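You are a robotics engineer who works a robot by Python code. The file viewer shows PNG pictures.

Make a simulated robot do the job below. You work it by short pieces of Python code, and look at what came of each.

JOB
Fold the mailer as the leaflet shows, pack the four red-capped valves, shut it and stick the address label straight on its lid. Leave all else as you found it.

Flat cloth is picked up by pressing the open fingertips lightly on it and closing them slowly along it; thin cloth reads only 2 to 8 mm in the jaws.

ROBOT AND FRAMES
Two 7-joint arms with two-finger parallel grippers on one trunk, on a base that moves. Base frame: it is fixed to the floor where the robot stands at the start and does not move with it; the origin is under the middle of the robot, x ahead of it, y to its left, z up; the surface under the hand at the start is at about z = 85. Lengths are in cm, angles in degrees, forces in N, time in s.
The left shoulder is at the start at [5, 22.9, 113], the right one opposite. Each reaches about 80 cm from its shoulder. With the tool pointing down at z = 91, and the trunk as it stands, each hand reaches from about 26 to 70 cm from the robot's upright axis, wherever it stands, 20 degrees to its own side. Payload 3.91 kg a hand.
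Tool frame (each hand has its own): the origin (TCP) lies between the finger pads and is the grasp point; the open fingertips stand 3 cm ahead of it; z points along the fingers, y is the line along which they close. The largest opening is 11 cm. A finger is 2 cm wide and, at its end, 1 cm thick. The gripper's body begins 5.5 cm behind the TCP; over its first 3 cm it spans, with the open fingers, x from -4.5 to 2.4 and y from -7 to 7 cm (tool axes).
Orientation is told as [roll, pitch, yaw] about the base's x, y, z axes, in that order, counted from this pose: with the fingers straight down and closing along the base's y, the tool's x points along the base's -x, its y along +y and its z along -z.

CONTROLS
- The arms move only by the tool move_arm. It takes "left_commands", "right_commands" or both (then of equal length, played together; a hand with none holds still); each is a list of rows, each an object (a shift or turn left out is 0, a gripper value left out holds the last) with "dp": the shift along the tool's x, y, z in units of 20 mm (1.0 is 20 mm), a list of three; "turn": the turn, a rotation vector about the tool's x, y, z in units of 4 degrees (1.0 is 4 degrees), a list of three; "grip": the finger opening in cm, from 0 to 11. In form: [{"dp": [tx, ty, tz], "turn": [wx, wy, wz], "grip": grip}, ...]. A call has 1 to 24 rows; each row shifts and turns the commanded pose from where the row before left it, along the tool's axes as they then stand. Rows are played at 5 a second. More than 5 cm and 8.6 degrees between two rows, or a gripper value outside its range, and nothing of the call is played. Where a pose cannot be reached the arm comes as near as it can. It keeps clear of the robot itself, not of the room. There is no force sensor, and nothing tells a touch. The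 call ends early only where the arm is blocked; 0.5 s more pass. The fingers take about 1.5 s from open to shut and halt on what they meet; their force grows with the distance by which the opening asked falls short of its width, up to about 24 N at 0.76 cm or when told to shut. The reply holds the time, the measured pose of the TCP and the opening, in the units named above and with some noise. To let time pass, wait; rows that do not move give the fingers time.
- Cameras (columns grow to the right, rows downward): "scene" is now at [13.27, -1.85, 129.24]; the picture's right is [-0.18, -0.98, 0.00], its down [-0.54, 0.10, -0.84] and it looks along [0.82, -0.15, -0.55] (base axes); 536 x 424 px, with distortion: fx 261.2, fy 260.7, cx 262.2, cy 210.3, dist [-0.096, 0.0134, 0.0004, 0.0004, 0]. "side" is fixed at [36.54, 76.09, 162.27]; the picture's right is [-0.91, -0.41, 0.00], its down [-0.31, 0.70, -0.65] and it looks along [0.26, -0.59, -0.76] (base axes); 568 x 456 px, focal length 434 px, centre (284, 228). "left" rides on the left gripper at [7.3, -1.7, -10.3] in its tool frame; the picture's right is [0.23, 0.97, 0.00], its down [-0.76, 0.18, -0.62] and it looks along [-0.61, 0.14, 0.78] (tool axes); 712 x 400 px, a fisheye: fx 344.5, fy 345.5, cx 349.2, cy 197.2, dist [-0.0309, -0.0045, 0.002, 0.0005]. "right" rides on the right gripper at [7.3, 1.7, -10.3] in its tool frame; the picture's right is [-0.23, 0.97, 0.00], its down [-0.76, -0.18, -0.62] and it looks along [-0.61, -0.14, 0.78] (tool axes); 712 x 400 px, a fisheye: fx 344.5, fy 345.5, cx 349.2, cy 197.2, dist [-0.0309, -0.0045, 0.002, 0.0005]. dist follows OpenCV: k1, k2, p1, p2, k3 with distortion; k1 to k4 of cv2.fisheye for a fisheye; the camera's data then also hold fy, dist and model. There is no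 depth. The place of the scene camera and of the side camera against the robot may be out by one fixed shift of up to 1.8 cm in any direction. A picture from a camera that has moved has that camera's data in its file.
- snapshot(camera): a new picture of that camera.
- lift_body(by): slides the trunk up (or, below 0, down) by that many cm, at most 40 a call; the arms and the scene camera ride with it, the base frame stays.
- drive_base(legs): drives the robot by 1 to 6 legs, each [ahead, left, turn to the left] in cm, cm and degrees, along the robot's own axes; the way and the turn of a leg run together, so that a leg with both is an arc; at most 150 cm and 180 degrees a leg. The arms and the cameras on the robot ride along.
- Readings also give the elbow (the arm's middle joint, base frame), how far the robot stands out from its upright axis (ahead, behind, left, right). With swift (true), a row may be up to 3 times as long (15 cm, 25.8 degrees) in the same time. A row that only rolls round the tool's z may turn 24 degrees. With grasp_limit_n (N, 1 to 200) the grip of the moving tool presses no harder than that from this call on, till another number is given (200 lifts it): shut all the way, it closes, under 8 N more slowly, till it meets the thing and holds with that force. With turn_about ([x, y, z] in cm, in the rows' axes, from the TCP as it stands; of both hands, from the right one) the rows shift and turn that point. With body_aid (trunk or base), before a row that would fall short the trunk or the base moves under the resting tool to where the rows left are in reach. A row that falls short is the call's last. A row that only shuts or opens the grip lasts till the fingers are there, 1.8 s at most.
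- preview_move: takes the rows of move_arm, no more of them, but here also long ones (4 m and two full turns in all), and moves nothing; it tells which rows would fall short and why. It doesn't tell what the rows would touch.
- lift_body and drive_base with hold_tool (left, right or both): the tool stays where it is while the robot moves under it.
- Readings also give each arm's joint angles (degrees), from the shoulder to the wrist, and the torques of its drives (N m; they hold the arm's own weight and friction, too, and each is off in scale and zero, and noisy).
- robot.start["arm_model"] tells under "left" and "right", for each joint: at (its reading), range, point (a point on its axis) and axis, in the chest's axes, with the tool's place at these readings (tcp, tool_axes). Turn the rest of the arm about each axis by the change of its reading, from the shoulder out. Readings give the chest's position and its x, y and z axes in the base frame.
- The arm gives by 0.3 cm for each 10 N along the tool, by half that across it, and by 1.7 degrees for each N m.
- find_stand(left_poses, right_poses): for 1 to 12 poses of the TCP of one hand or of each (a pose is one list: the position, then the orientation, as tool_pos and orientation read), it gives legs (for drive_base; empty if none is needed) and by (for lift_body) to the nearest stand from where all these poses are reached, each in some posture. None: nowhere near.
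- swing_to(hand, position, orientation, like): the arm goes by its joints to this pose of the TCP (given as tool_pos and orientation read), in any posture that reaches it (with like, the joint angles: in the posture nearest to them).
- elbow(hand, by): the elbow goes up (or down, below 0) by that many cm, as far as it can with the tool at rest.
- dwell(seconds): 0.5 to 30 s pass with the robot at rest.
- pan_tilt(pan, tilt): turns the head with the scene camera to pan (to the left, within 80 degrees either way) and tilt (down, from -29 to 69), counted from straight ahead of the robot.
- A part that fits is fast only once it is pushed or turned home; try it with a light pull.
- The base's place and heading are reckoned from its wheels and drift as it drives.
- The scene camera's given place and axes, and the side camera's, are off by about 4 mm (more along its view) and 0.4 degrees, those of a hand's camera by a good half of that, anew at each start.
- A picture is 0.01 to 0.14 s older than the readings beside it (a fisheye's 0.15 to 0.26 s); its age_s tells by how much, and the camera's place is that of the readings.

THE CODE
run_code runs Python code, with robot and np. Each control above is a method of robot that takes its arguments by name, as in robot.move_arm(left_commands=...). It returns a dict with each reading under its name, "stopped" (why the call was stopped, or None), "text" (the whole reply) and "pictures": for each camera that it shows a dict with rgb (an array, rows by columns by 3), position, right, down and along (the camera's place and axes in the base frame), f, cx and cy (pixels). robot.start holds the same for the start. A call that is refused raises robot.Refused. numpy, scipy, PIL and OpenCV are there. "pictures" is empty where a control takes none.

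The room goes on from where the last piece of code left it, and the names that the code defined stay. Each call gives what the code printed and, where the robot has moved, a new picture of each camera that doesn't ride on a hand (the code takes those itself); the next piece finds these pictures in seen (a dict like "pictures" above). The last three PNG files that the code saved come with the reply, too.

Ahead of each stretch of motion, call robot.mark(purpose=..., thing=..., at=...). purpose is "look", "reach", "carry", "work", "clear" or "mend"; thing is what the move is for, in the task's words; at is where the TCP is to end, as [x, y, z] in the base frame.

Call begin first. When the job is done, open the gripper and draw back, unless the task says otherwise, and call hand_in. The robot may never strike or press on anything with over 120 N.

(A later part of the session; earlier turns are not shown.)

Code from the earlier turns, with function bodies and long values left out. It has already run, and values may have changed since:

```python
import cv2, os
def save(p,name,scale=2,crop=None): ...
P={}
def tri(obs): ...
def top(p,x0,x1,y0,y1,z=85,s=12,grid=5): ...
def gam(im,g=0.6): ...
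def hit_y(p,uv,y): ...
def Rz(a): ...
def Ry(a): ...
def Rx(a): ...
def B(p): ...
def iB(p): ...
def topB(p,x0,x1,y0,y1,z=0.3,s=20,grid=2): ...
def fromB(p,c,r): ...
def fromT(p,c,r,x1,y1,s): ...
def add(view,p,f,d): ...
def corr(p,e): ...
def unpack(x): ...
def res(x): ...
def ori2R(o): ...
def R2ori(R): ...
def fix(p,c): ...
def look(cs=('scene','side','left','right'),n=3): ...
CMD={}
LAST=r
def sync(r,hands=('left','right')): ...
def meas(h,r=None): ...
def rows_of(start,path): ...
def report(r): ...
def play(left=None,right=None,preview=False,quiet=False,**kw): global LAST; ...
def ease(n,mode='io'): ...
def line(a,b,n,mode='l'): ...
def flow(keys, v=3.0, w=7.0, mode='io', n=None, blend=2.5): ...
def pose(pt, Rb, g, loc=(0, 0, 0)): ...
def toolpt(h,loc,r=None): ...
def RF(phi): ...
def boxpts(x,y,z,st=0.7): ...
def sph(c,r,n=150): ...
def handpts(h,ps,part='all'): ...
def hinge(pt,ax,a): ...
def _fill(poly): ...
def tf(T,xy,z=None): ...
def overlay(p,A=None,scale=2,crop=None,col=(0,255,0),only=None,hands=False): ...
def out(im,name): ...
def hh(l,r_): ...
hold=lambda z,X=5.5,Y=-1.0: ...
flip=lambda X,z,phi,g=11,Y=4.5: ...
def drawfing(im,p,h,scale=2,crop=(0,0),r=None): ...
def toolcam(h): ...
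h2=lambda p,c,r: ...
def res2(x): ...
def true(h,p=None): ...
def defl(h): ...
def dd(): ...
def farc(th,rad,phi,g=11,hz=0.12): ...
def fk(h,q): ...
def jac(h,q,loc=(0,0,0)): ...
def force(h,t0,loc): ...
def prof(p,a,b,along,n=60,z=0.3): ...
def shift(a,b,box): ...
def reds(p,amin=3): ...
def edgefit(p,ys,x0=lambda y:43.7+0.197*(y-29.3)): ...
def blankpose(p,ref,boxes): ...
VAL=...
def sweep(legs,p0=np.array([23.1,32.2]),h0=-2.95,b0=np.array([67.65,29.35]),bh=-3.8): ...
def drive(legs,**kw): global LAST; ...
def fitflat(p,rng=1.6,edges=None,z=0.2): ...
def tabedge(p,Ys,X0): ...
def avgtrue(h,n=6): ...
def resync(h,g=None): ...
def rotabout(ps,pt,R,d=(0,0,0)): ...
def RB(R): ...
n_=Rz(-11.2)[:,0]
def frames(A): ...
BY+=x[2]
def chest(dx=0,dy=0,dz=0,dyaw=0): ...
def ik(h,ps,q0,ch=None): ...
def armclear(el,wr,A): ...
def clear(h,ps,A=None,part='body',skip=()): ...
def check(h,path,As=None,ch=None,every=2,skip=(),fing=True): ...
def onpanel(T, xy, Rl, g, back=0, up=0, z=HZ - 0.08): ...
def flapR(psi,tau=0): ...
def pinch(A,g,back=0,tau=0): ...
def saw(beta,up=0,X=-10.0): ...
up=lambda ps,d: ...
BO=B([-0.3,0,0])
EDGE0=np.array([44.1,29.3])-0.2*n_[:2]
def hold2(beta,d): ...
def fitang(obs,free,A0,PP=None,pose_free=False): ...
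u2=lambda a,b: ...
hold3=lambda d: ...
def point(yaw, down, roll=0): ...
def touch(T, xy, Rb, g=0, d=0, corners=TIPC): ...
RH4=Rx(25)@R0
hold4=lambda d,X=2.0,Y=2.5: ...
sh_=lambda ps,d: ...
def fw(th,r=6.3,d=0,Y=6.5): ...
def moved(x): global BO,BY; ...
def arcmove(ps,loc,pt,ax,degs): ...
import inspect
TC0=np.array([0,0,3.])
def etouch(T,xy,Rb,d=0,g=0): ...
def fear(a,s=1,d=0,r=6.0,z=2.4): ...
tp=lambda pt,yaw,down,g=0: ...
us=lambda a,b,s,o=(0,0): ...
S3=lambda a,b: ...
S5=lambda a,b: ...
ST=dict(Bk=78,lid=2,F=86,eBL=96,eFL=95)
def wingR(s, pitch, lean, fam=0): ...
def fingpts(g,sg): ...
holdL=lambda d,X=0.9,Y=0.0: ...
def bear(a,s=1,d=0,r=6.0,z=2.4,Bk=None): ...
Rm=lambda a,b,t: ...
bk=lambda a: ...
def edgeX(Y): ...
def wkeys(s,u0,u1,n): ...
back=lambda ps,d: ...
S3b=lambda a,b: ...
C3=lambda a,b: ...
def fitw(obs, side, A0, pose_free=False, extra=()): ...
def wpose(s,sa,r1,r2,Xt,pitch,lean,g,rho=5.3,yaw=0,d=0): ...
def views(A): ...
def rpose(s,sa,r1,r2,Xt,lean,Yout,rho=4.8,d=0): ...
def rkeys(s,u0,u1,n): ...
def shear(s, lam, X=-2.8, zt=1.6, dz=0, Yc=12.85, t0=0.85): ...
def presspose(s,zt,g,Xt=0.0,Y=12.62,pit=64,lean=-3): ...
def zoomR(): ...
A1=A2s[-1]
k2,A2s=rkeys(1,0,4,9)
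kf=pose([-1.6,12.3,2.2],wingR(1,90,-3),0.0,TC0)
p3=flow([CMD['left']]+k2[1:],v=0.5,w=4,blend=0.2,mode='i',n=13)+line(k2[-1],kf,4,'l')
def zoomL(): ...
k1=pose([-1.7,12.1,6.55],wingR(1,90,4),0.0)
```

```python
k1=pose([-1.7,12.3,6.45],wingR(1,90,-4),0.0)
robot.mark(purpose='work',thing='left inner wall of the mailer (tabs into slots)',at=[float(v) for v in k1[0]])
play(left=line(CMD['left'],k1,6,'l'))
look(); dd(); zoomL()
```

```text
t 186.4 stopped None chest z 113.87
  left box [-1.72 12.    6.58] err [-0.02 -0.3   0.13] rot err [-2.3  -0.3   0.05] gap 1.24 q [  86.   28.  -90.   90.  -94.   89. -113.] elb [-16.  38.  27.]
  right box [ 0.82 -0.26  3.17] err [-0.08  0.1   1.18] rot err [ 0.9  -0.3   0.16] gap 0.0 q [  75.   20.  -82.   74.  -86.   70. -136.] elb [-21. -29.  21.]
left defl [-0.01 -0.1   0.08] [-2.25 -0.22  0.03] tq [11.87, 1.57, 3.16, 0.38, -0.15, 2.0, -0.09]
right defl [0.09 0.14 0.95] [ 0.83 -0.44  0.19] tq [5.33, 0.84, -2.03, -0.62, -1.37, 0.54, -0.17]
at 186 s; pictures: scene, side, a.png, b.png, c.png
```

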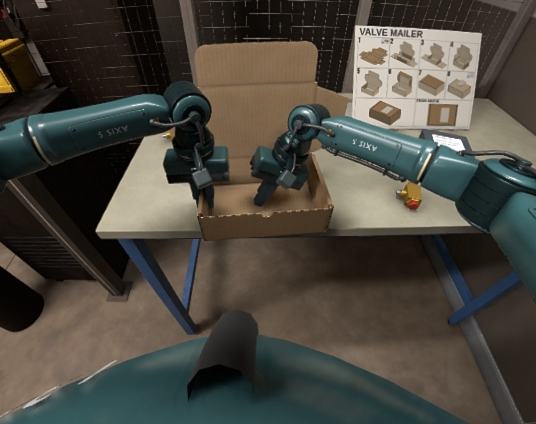

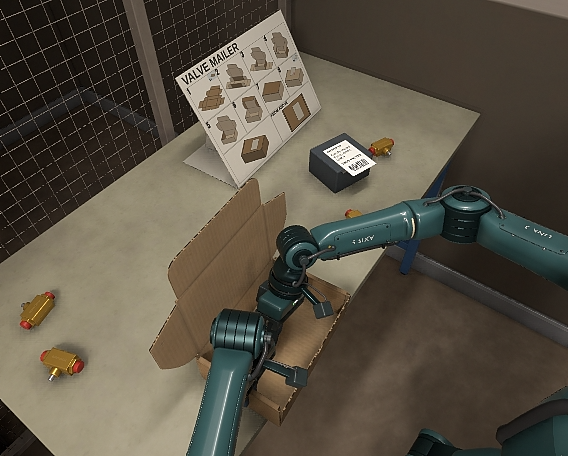

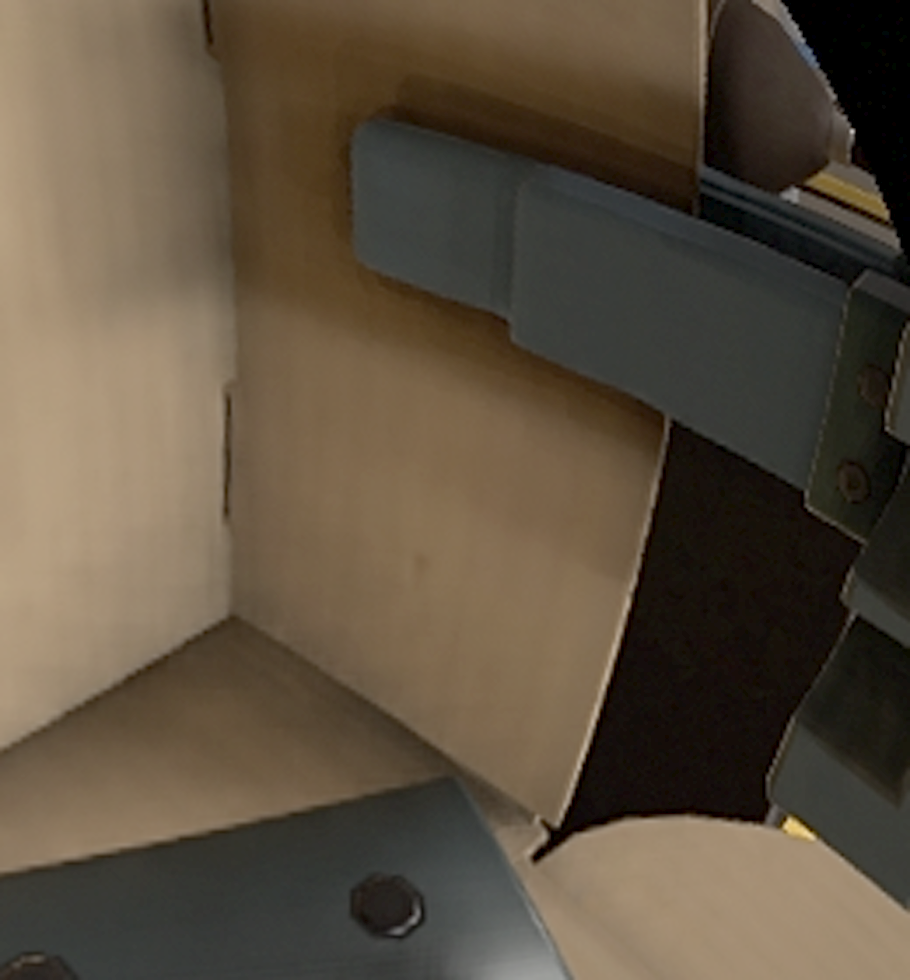

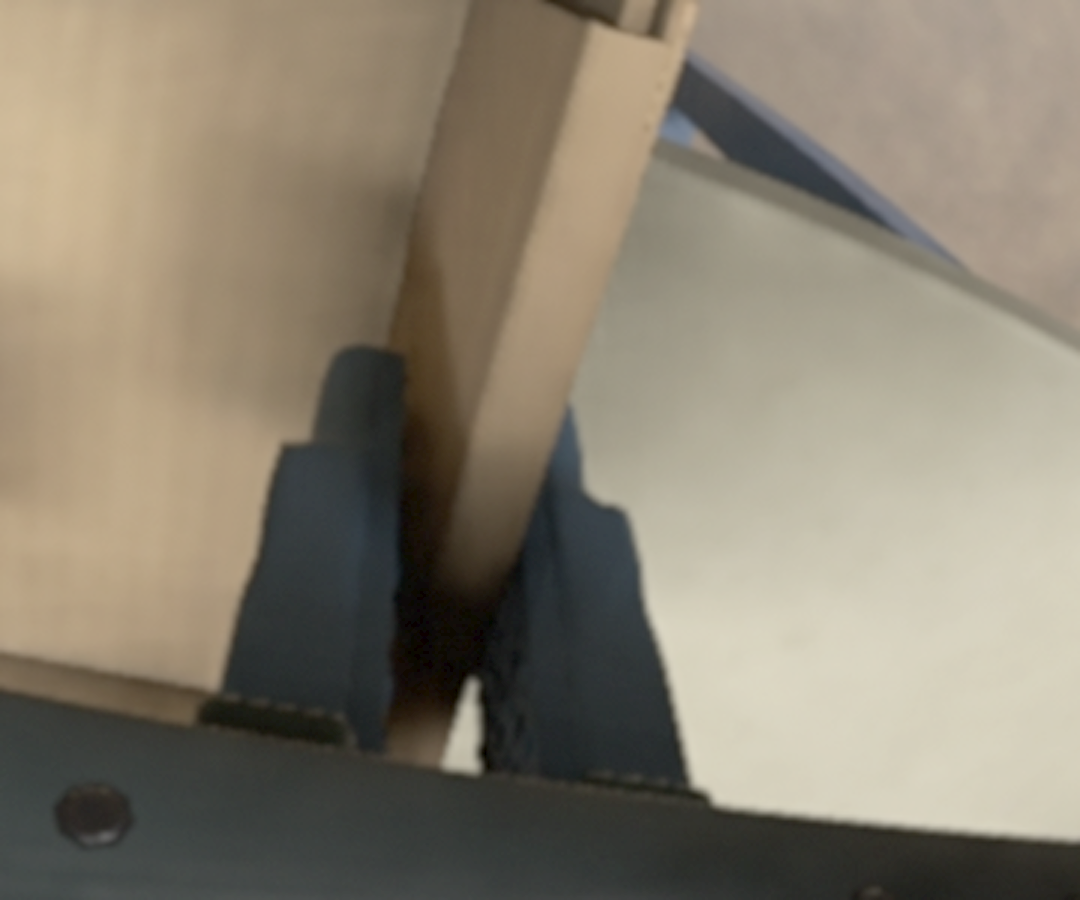

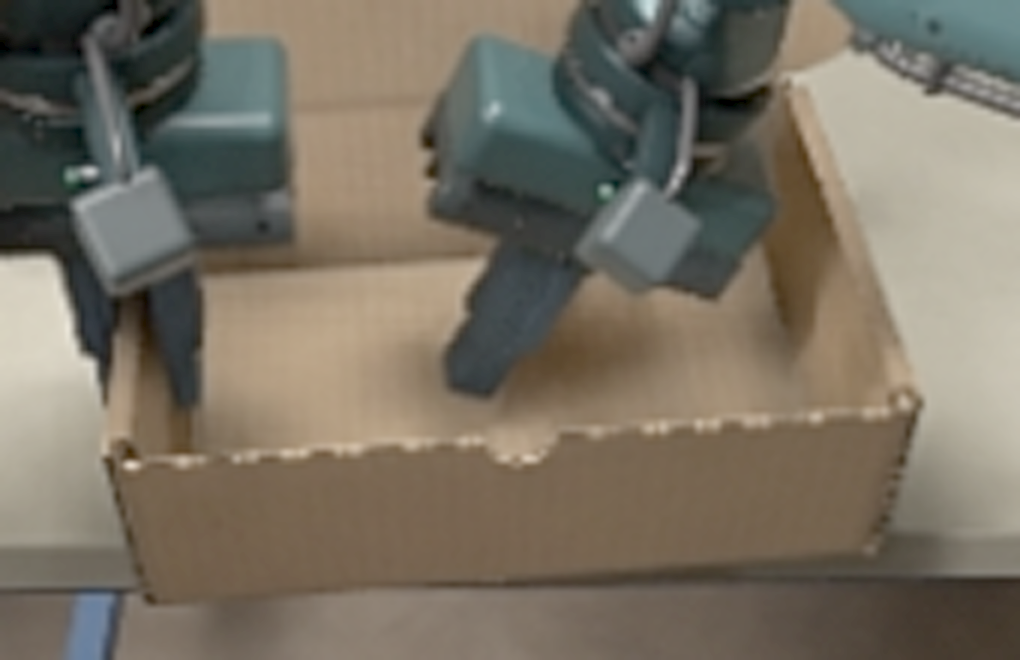

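```python
ka,g=shear(1,8,X=-1.7,zt=1.1,Yc=12.68,t0=1.3); print(iB(ka[0]),g,hh((ka[0],ka[1],2.8),CMD['right']))
c=CMD['left']; ko=pose([-1.7,12.1,6.3],wingR(1,90,-3),2.2); kd=(ka[0],ka[1],2.9)
rock=[shear(1,8-6*t,X=-1.7,zt=1.1,Yc=12.68+0.15*t,t0=1.3-0.4*t,dz=0.45*min(1,2*t))[0] for t in ease(6,'l')]
robot.mark(purpose='work',thing='left inner wall of the mailer (tabs into slots)',at=[float(v) for v in rock[-1][0]])
play(left=line(c,ko,2,'l')+line(ko,kd,4,'io')+line(kd,ka,3,'l')+[ka]+rock)
look(); dd(); zoomL()
```

```text
[-1.7  12.22  4.  ] 2.044104794061289 2.6
t 190.8 stopped None chest z 113.86
  left box [-1.71 12.37  4.13] err [-0.01 -0.15 -0.41] rot err [-1.2   0.   -0.14] gap 0.91 q [  84.   29.  -91.   90.  -96.   86. -114.] elb [-16.  39.  26.]
  right box [ 0.9  -0.17  3.12] err [0.   0.19 1.13] rot err [ 1.   -0.3   0.16] gap 0.0 q [  75.   20.  -82.   74.  -86.   70. -136.] elb [-21. -29.  21.]
left defl [-0.18 -0.18 -0.62] [-1.1   0.07 -0.17] tq [16.47, 3.03, 7.25, 0.28, -0.25, 1.88, -0.14]
right defl [0.08 0.19 1.17] [ 1.12 -0.5   0.21] tq [4.96, 1.74, -2.28, -1.22, -1.75, 0.82, -0.17]
at 191 s; pictures: scene, side, a.png, b.png, c.png
```

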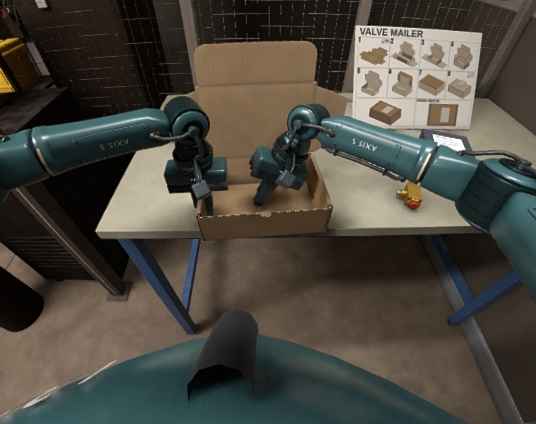

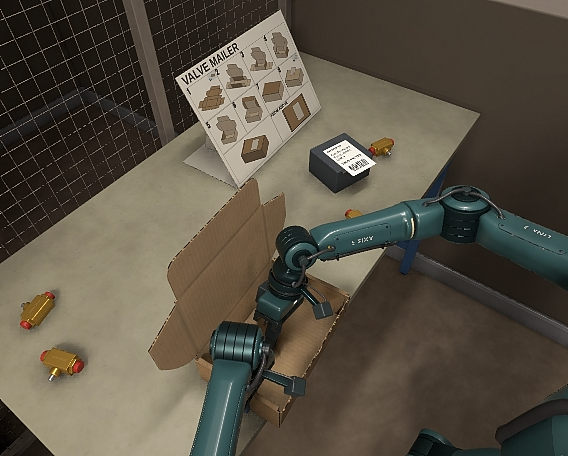

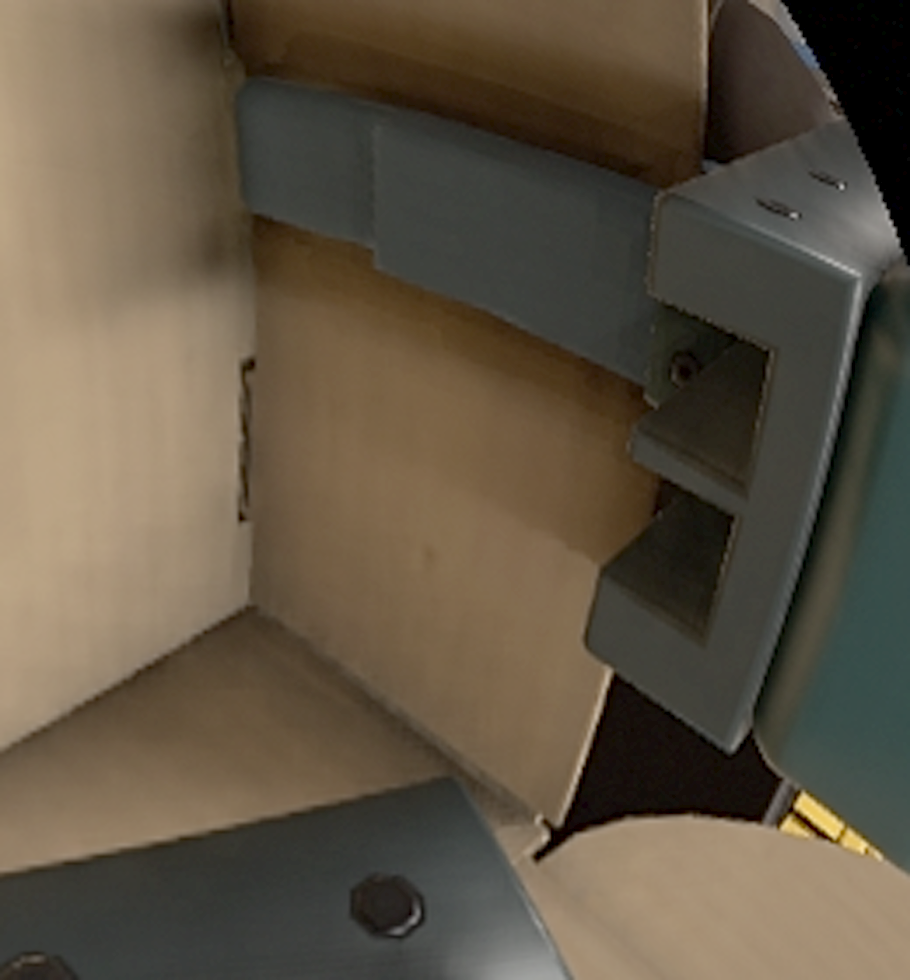

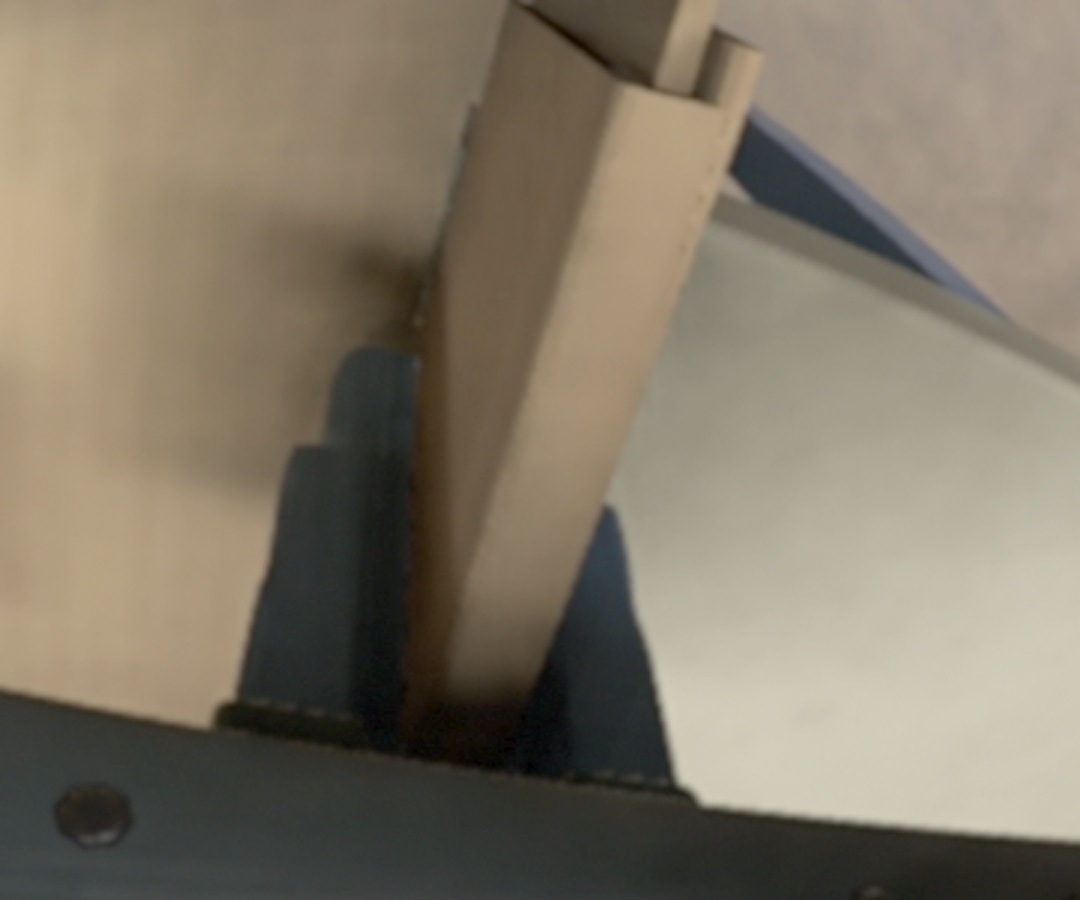

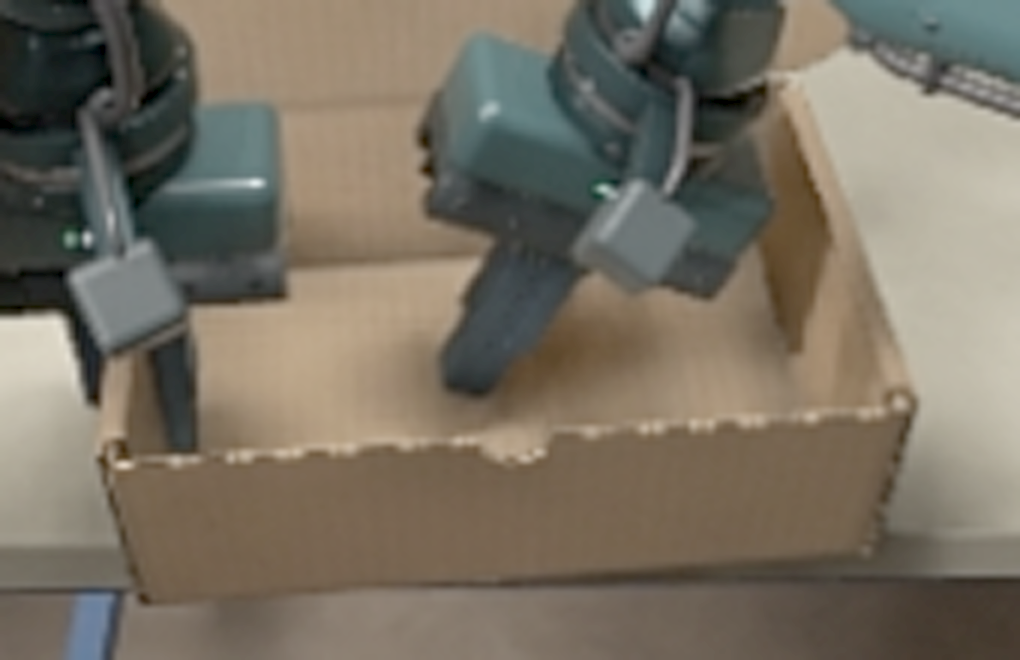

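```python
moved([0,0.15,0])
kp=shear(1,6,X=-1.7,zt=1.1,Yc=12.68,t0=0.8,dz=-0.7)[0]
kt=pose([-1.7,12.2,4.3],wingR(1,90,-1),2.5)
robot.mark(purpose='work',thing='left inner wall of the mailer (try the tabs)',at=[float(v) for v in kt[0]])
km=(kp[0]+[0,0,0.3],kp[1],1.9)
play(left=line(CMD['left'],kp,4,'l')+[kp]+line(kp,km,2,'l')+line(km,kt,3,'l'))
look(); dd(); zoomL()
```

```text
box [53.  41.6 85. ] -6.557528805429365 inside 6.541425268543664
t 193.2 stopped None chest z 113.87
  left box [-1.73 12.28  4.49] err [-0.03  0.08  0.19] rot err [-0.2  -0.1  -0.14] gap 2.46 q [  84.   29.  -91.   90.  -96.   87. -114.] elb [-16.  39.  26.]
  right box [ 0.89 -0.32  3.1 ] err [-0.01  0.19  1.11] rot err [ 1.   -0.5   0.16] gap 0.0 q [  75.   20.  -82.   74.  -86.   70. -136.] elb [-21. -29.  21.]
left defl [-0.01  0.16  0.12] [-0.07  0.14  0.  ] tq [13.0, -0.06, 5.88, 0.34, 0.01, -0.03, -0.01]
right defl [-0.07  0.23  1.09] [ 1.08 -0.54  0.23] tq [5.45, 1.62, -2.27, -0.99, -1.41, 0.97, -0.19]
at 193 s; pictures: scene, side, a.png, b.png, c.png
```

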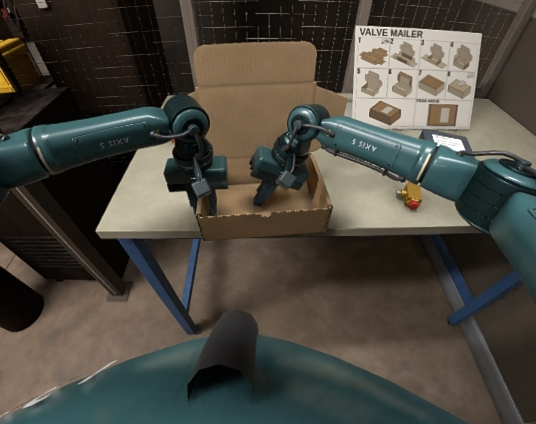

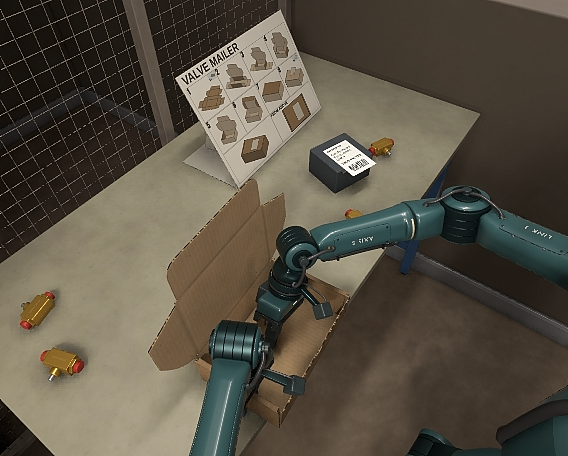

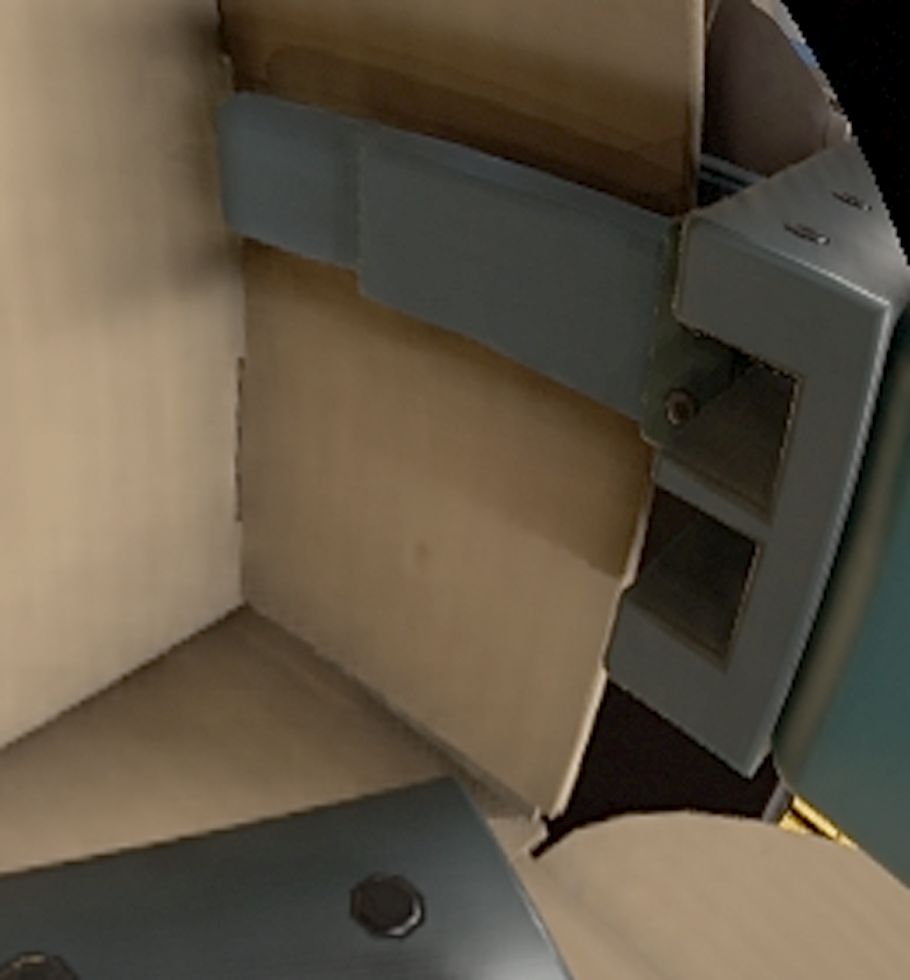

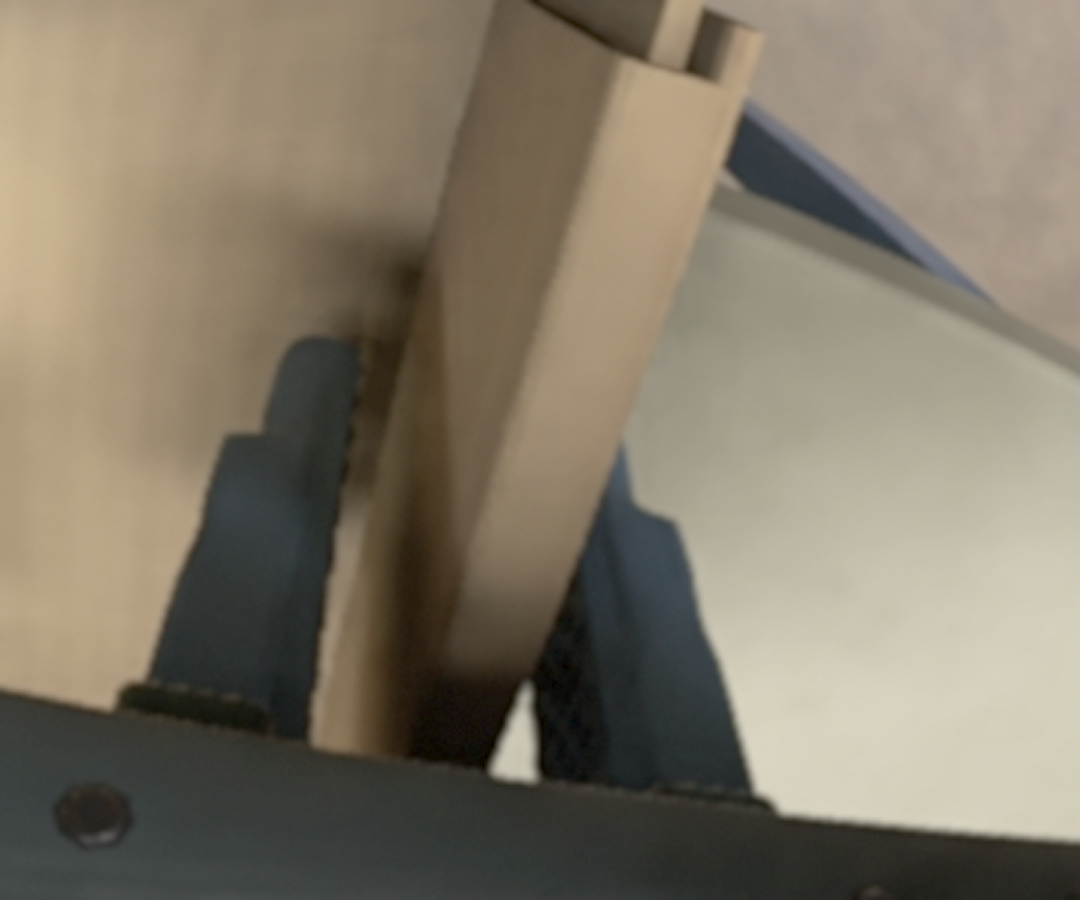

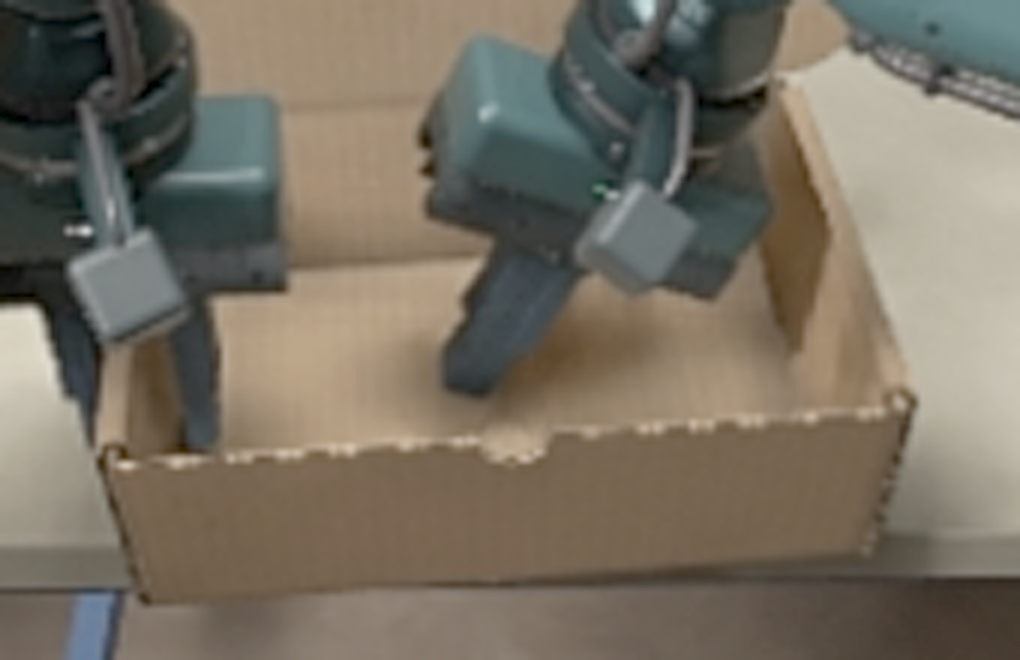

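```python
ST.update(sL=90,r1L=90,r2L=90,eBL=90,eFL=90,Bk=85.5); A0=dict(ST)
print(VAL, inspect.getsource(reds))
a=top(P['side'],78,106,46,68,z=87,s=36,grid=2); b=top(P['side'],40,58,-30,14,z=87,s=24,grid=2)
out(a,'a.png'); out(b,'b.png'); out(top(P['scene'],40,58,-30,14,z=87,s=24,grid=2),'c.png')
```

```text
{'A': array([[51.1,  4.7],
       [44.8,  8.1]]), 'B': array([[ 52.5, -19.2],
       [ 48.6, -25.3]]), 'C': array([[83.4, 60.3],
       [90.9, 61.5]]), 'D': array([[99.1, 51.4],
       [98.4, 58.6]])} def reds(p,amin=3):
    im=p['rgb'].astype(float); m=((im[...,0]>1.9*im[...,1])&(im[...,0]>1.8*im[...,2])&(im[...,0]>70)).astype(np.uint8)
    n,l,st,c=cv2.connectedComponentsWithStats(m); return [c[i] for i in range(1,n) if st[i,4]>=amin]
at 193 s; pictures: a.png, b.png, c.png
```

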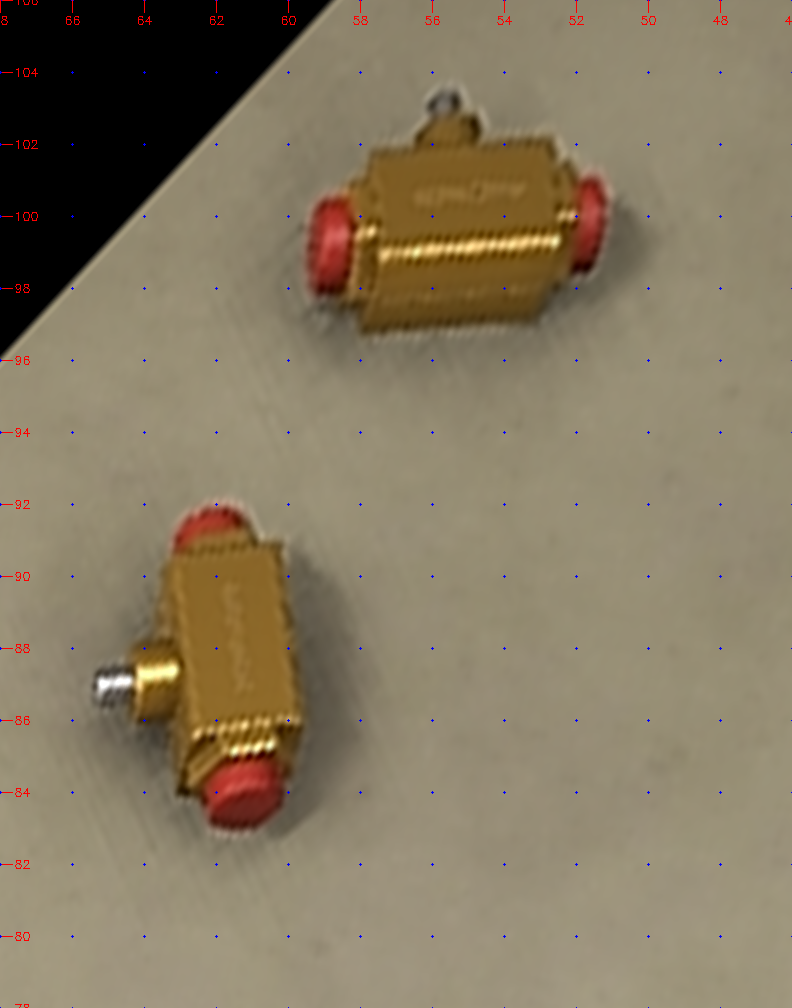

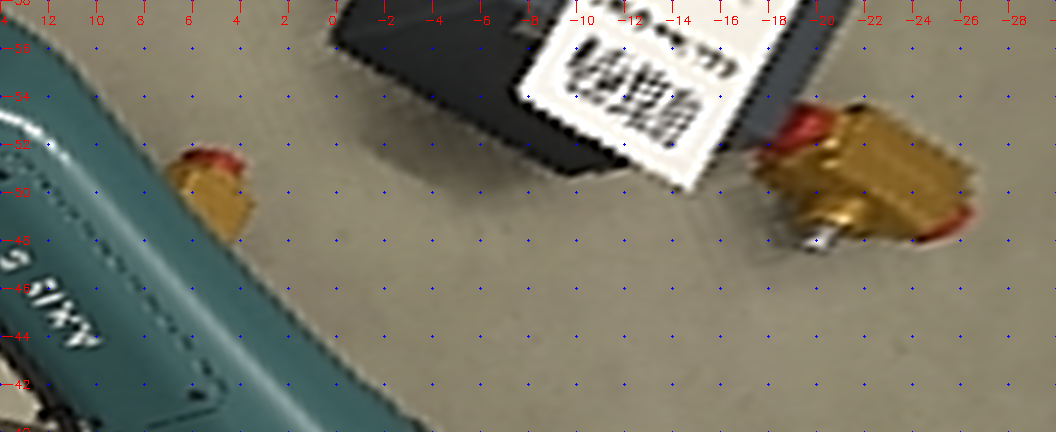

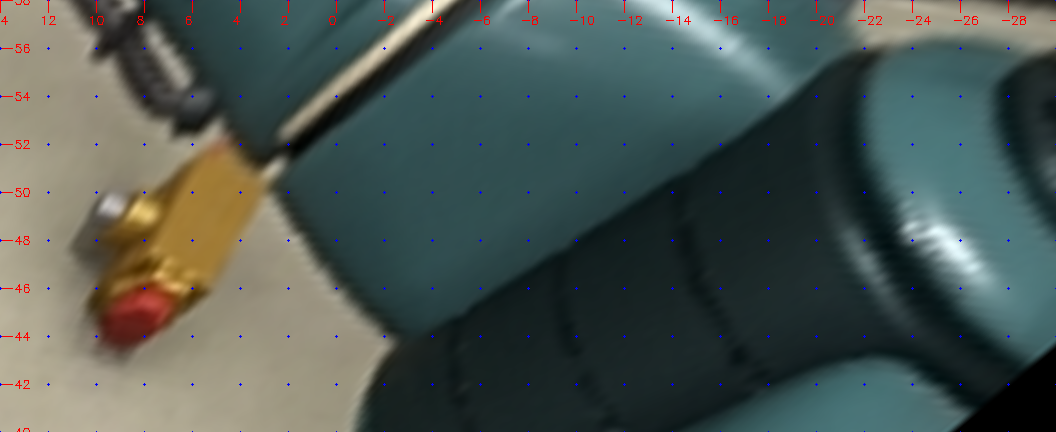

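```python
VC={'A':np.array([47.9,6.6]),'B':np.array([50.4,-21.9]),'C':np.array([87.3,61.4]),'D':np.array([99.0,55.2])}
VY={'A':-118.4,'B':-32.6,'C':98.0,'D':5.0}
def vpose(c,yaw,pit,g,z=85.0):
    R=Rz(yaw)@wingR(1,pit,0); return (np.r_[c,z+1.5]-R@np.array([0,0,2.05]),R,g)
def chestat(x,y,h,z=113): 
    x0,y0,h0=LAST['robot x, y, heading']; c=np.array(LAST['chest position']); A=np.array(LAST['chest axes']).T
    Rr=Rz(h-h0); c2=np.r_[x,y,0]+Rr@(c-[x0,y0,0]); c2[2]=z; return c2,Rr@A
print(LAST['robot x, y, heading'],LAST['chest position'],LAST['stands out'])
BOs,BYs=BO.copy(),BY
def solve(h,ps,ch,q0):
    c,A=ch; p,R,ax,pp=fk(h,q0); cur=(c+A@p,A@R,0); q=q0
    for m in line(cur,ps,14,'l'): q,e,el,wr=ik(h,m,q,ch)
    return q,e,el,wr
for stand,bo in [((25.5,48,-11.2),(61,33)),((26,49,-18),(61,33))]:
    BO=np.r_[bo,85.]; BY=-11.2; ch=chestat(*stand); print(stand,'edge dist',-(np.array(stand[:2])-EDGE0)@n_[:2],iB([stand[0],stand[1],85]))
    for v,h,pit,X,Y in [('D','left',71,3.7,4.95),('C','left',82,-2.4,4.95),('A','right',82,-0.8,-4.95),('B','right',72,5.2,-4.95)]:
        q0=np.array([80,30,-85,85,-90,85,-115.])
        for nm,ps in (('pick',vpose(VC[v],VY[v],pit,10)),('put',vpose(B([X,Y,0])[:2],BY,pit,8.6,85.25))):
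            q,e,el,wr=solve(h,ps,ch,q0)
            print(v,nm,q.round(0),'e%.1f'%e,'el',B(el).round(0),'arm',armclear(el,wr,A0),clear(h,ps,A0,'body'))
BO,BY=BOs,BYs
```

```text
[2.49, 53.06, -11.5] [2.25, 52.98, 113.87] [58.3, 29.5, 42.3, 38.4]
(25.5, 48, -11.2) edge dist 21.67794825730844 [-37.74   7.82   0.  ]
D pick [  83.   13.  -89.   32. -105.   69. -141.] e0.0 el [ 66.  68. 109.] arm 8.1 dL 11.0 tab 7.9
D put [  84.   12.  -96.  106. -117.   87.  -83.] e0.0 el [ 66.  68. 109.] arm 7.6 r2L 0.9 tab 8.1
C pick [ 83.  30. -89.  62. -99.  92. -39.] e0.0 el [ 65.  77. 110.] arm 11.3 dL 10.6 tab 8.6
C put [  82.   12.  -93.  111. -106.   89.  -80.] e0.0 el [ 65.  68. 109.] arm 8.7 r2L 1.3 tab 8.9
A pick [  77.   85.  -89.  131. -102.   89.  -26.] e0.0 el [ 24.  -7. 112.] arm 13.9 sR 6.0 tab 8.6
A put [  81.   42.  -92.  125. -108.   87.  -96.] e0.0 el [ 45.   1. 109.] arm 9.3 r2R 1.3 tab 8.9
B pick [  75.   96.  -88.   86.  -91.   59. -168.] e0.0 el [ 19.  -6. 113.] arm 34.0 dR 31.8 tab 7.9
B put [  82.   41.  -93.  120. -118.   83.  -99.] e0.0 el [ 46.   1. 109.] arm 6.8 r2R 0.9 tab 8.2
(26, 49, -18) edge dist 21.381705030853816 [-37.44   8.9    0.  ]
D pick [  83.   28.  -89.   51. -107.   71. -131.] e0.0 el [ 68.  73. 110.] arm 10.3 dL 11.0 tab 7.9
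D put [  83.   18.  -95.  111. -117.   89.  -78.] e0.0 el [ 68.  67. 109.] arm 6.1 r2L 0.9 tab 8.1
C pick [ 82.  42. -88.  73. -99.  92. -33.] e0.0 el [ 67.  80. 110.] arm 11.8 dL 10.6 tab 8.6
C put [  82.   17.  -93.  115. -107.   90.  -75.] e0.0 el [ 68.  67. 109.] arm 7.1 r2L 1.3 tab 8.9
A pick [  78.   75.  -89.  126. -102.   91.  -28.] e0.0 el [ 23.  -5. 111.] arm 13.9 sR 6.0 tab 8.6
A put [  82.   35.  -92.  121. -107.   86. -101.] e0.0 el [ 43.   2. 109.] arm 9.3 r2R 1.3 tab 8.9
B pick [  75.   84.  -85.   79.  -93.   62. -169.] e0.0 el [ 19.  -5. 112.] arm 34.0 dR 31.8 tab 7.9
B put [  82.   34.  -93.  115. -117.   81. -103.] e0.0 el [ 44.   2. 109.] arm 6.8 r2R 0.9 tab 8.2
at 193 s; pictures: none, as the robot has not moved
```

```python
STAND=(26,49,-18); x0,y0,h0=LAST['robot x, y, heading']
def predrive(ps,stand=STAND):
    Rr=Rz(h0-stand[2]); return (np.r_[x0,y0,0]+Rr@(ps[0]-[stand[0],stand[1],0]),Rr@ps[1],ps[2])
hovD=up(vpose(VC['D']+[-1.5,0.5],5.0,71,10),10); hovA=up(vpose(VC['A']+[0,0.5],-118.4,72,10),11)
pD,pA=predrive(hovD),predrive(hovA); print(pD[0],pA[0])
BOn=np.array([61,33,85.]); BYn=-11.2
g0=pose([-1.7,12.22,4.4],wingR(1,90,0),0.0)
def rel(ps,t):
    Rr=Rz((BYn-BY)*t); return (BO+(BOn-BO)*t+Rr@(ps[0]-BO)+[0,0,0.1*np.sin(np.pi*t)],Rr@ps[1],ps[2])
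L1=line(CMD['left'],g0,4,'l')+[g0]*2
L2=[rel(g0,t) for t in ease(10,'io')]
Rk=[CMD['right'],hold4(2.5,.7,-0.3),pose([0,-1.5,9],Rm(RH4,Rz(-BY)@pA[1],.06),0,TC0),pose([-3,-5,13.5],Rm(RH4,Rz(-BY)@pA[1],.22),2,TC0),pose([-11,-17,14],Rm(RH4,Rz(-BY)@pA[1],.6),6,TC0),pA]
pR=flow(Rk,v=3,w=7,blend=1.5,n=26)
e=L2[-1]; eo=(e[0],e[1],3.0)
L3=line(e,eo,3,'l')+flow([eo,up(eo,7),(eo[0]+[0.5,5,11],Rm(eo[1],pD[1],.2),4.5),(eo[0]+[4,15,11],Rm(eo[1],pD[1],.6),8),pD],v=3,w=7,blend=1.5)
print(len(L1),len(L2),len(L3),len(pR))
BOs,BYs=BO.copy(),BY
for i,ps in enumerate(pR):
    t=np.r_[np.zeros(6),ease(10,'io'),np.ones(20)][i]; BO=BOs+(BOn-BOs)*t; BY=BYs+(BYn-BYs)*t
    if i%2==0: print(i,ps[0].round(0),clear('right',ps,A0,'all'),hh((L1+L2+L3)[i],ps))
check('left',L3,A0,every=3)
BO,BY=BOs,BYs
r=play(left=L1+L2+L3,right=pR,preview=True)
```

```text
[72.12 67.68 98.44] [29.23 14.5  99.45]
6 10 18 26
0 [54. 41. 88.] base 0.2 tab -0.6 3.6
2 [54. 41. 90.] base 1.6 tab 1.8 3.7
4 [53. 40. 94.] r2R 4.0 tab 5.6 4.5
6 [52. 38. 98.] lid 5.8 tab 9.7 6.6
8 [ 49.  36. 101.] F 5.1 tab 12.5 6.8
10 [ 47.  34. 102.] F 5.1 tab 13.0 9.0
12 [ 44.  31. 102.] F 6.6 tab 13.3 11.1
14 [ 41.  28. 102.] F 8.2 tab 14.0 13.5
16 [ 39.  25. 102.] F 9.3 tab 14.0 16.6
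18 [ 36.  22. 101.] F 10.5 tab 13.3 17.8
20 [ 33.  19. 100.] F 13.0 tab 12.8 18.6
22 [ 31.  16. 100.] F 15.9 tab 12.6 20.1
24 [ 30.  15. 100.] F 17.7 tab 12.7 24.3
0 [-1.7 12.2  4.4] body r1L 1.9 tab 9.9 | fing sL 0.2 tab 1.4 | arm 7.3 q [  84.    3.  -90.   44.  -94.   86. -138.] e0.0 el [-25.  31.  26.]
3 [-1.7 12.2  5.2] body r1L 2.6 tab 10.7 | fing r1L 1.1 tab 2.2 | arm 7.4 q [  85.    4.  -90.   45.  -94.   86. -138.] e0.0 el [-25.  31.  26.]
6 [-1.7 12.7 11.5] body lid 6.7 tab 17.0 | fing r2L 0.9 tab 8.5 | arm 8.2 q [  91.    5.  -88.   47.  -91.   92. -137.] e0.0 el [-25.  32.  29.]
9 [-1.9 19.4 15.4] body dL 7.0 tab 20.6 | fing r1L 5.3 tab 12.3 | arm 12.6 q [  94.   18.  -87.   62.  -93.   93. -129.] e0.0 el [-26.  38.  31.]
12 [-0.6 27.5 15.3] body dL 6.9 tab 20.2 | fing dL 8.5 tab 12.1 | arm 16.4 q [  94.   29.  -88.   69.  -97.   89. -127.] e0.0 el [-28.  44.  31.]
15 [ 3.  34.2 13.9] body dL 10.6 tab 18.4 | fing dL 10.6 tab 10.7 | arm 17.1 q [  93.   32.  -90.   63. -102.   83. -128.] e0.0 el [-29.  46.  30.]
17 [ 4.2 36.2 13.4] body dL 11.8 tab 17.9 | fing dL 11.7 tab 10.3 | arm 17.5 q [  92.   33.  -90.   60. -104.   80. -129.] e0.0 el [-29.  46.  30.]
every row is in reach
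at 193 s; pictures: scene, side
```

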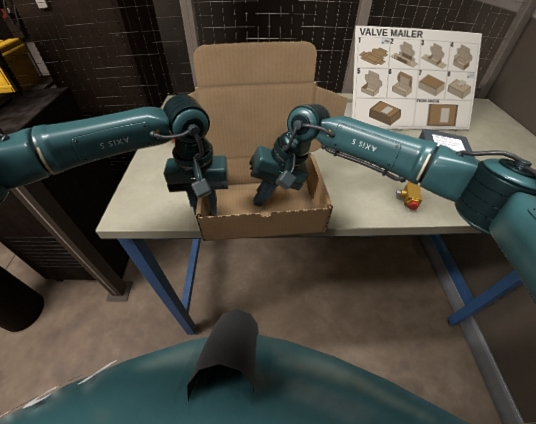

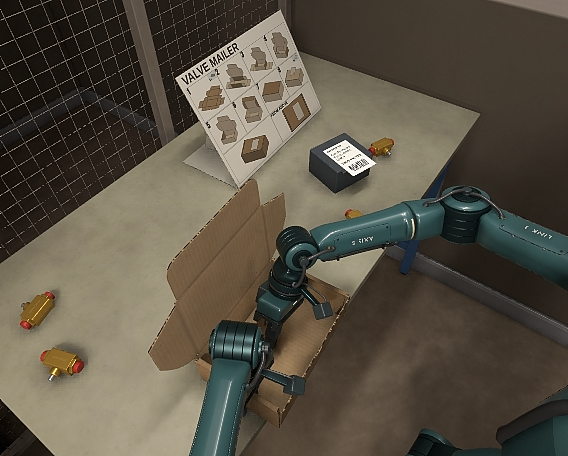

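```python
robot.mark(purpose='carry',thing='the folded mailer, fully onto the table',at=[float(v) for v in L2[-1][0]])
play(left=L1+L2,right=pR[:16],quiet=True)
BO,BY=BOn.copy(),BYn
robot.mark(purpose='reach',thing='the far valve (left hand) and the near valve (right hand)',at=[float(v) for v in pD[0]])
play(left=L3,right=pR[16:])
look()
out(overlay(P['scene'],A0,3,(150,20,450,260)),'a.png'); out(overlay(P['side'],A0,3,(110,120,410,420)),'b.png'); save(P['left'],'c.png',1.5)
```

```text
t 201.8 stopped None chest z 114.15
  left box [ 4.18 36.19 13.42] err [ 0.01  0.01 -0.02] rot err [-0.13  0.06 -0.13] gap 9.96 q [  92.   33.  -88.   60. -105.   81. -129.] elb [-29.  46.  30.]
  right box [-27.64 -24.26  14.45] err [-0.07  0.06  0.  ] rot err [ 0.  -0.   0.1] gap 9.98 q [ 93.  69. -86. 128. -92. 111. -22.] elb [-44. -43.  30.]
at 202 s; pictures: scene, side, a.png, b.png, c.png
```

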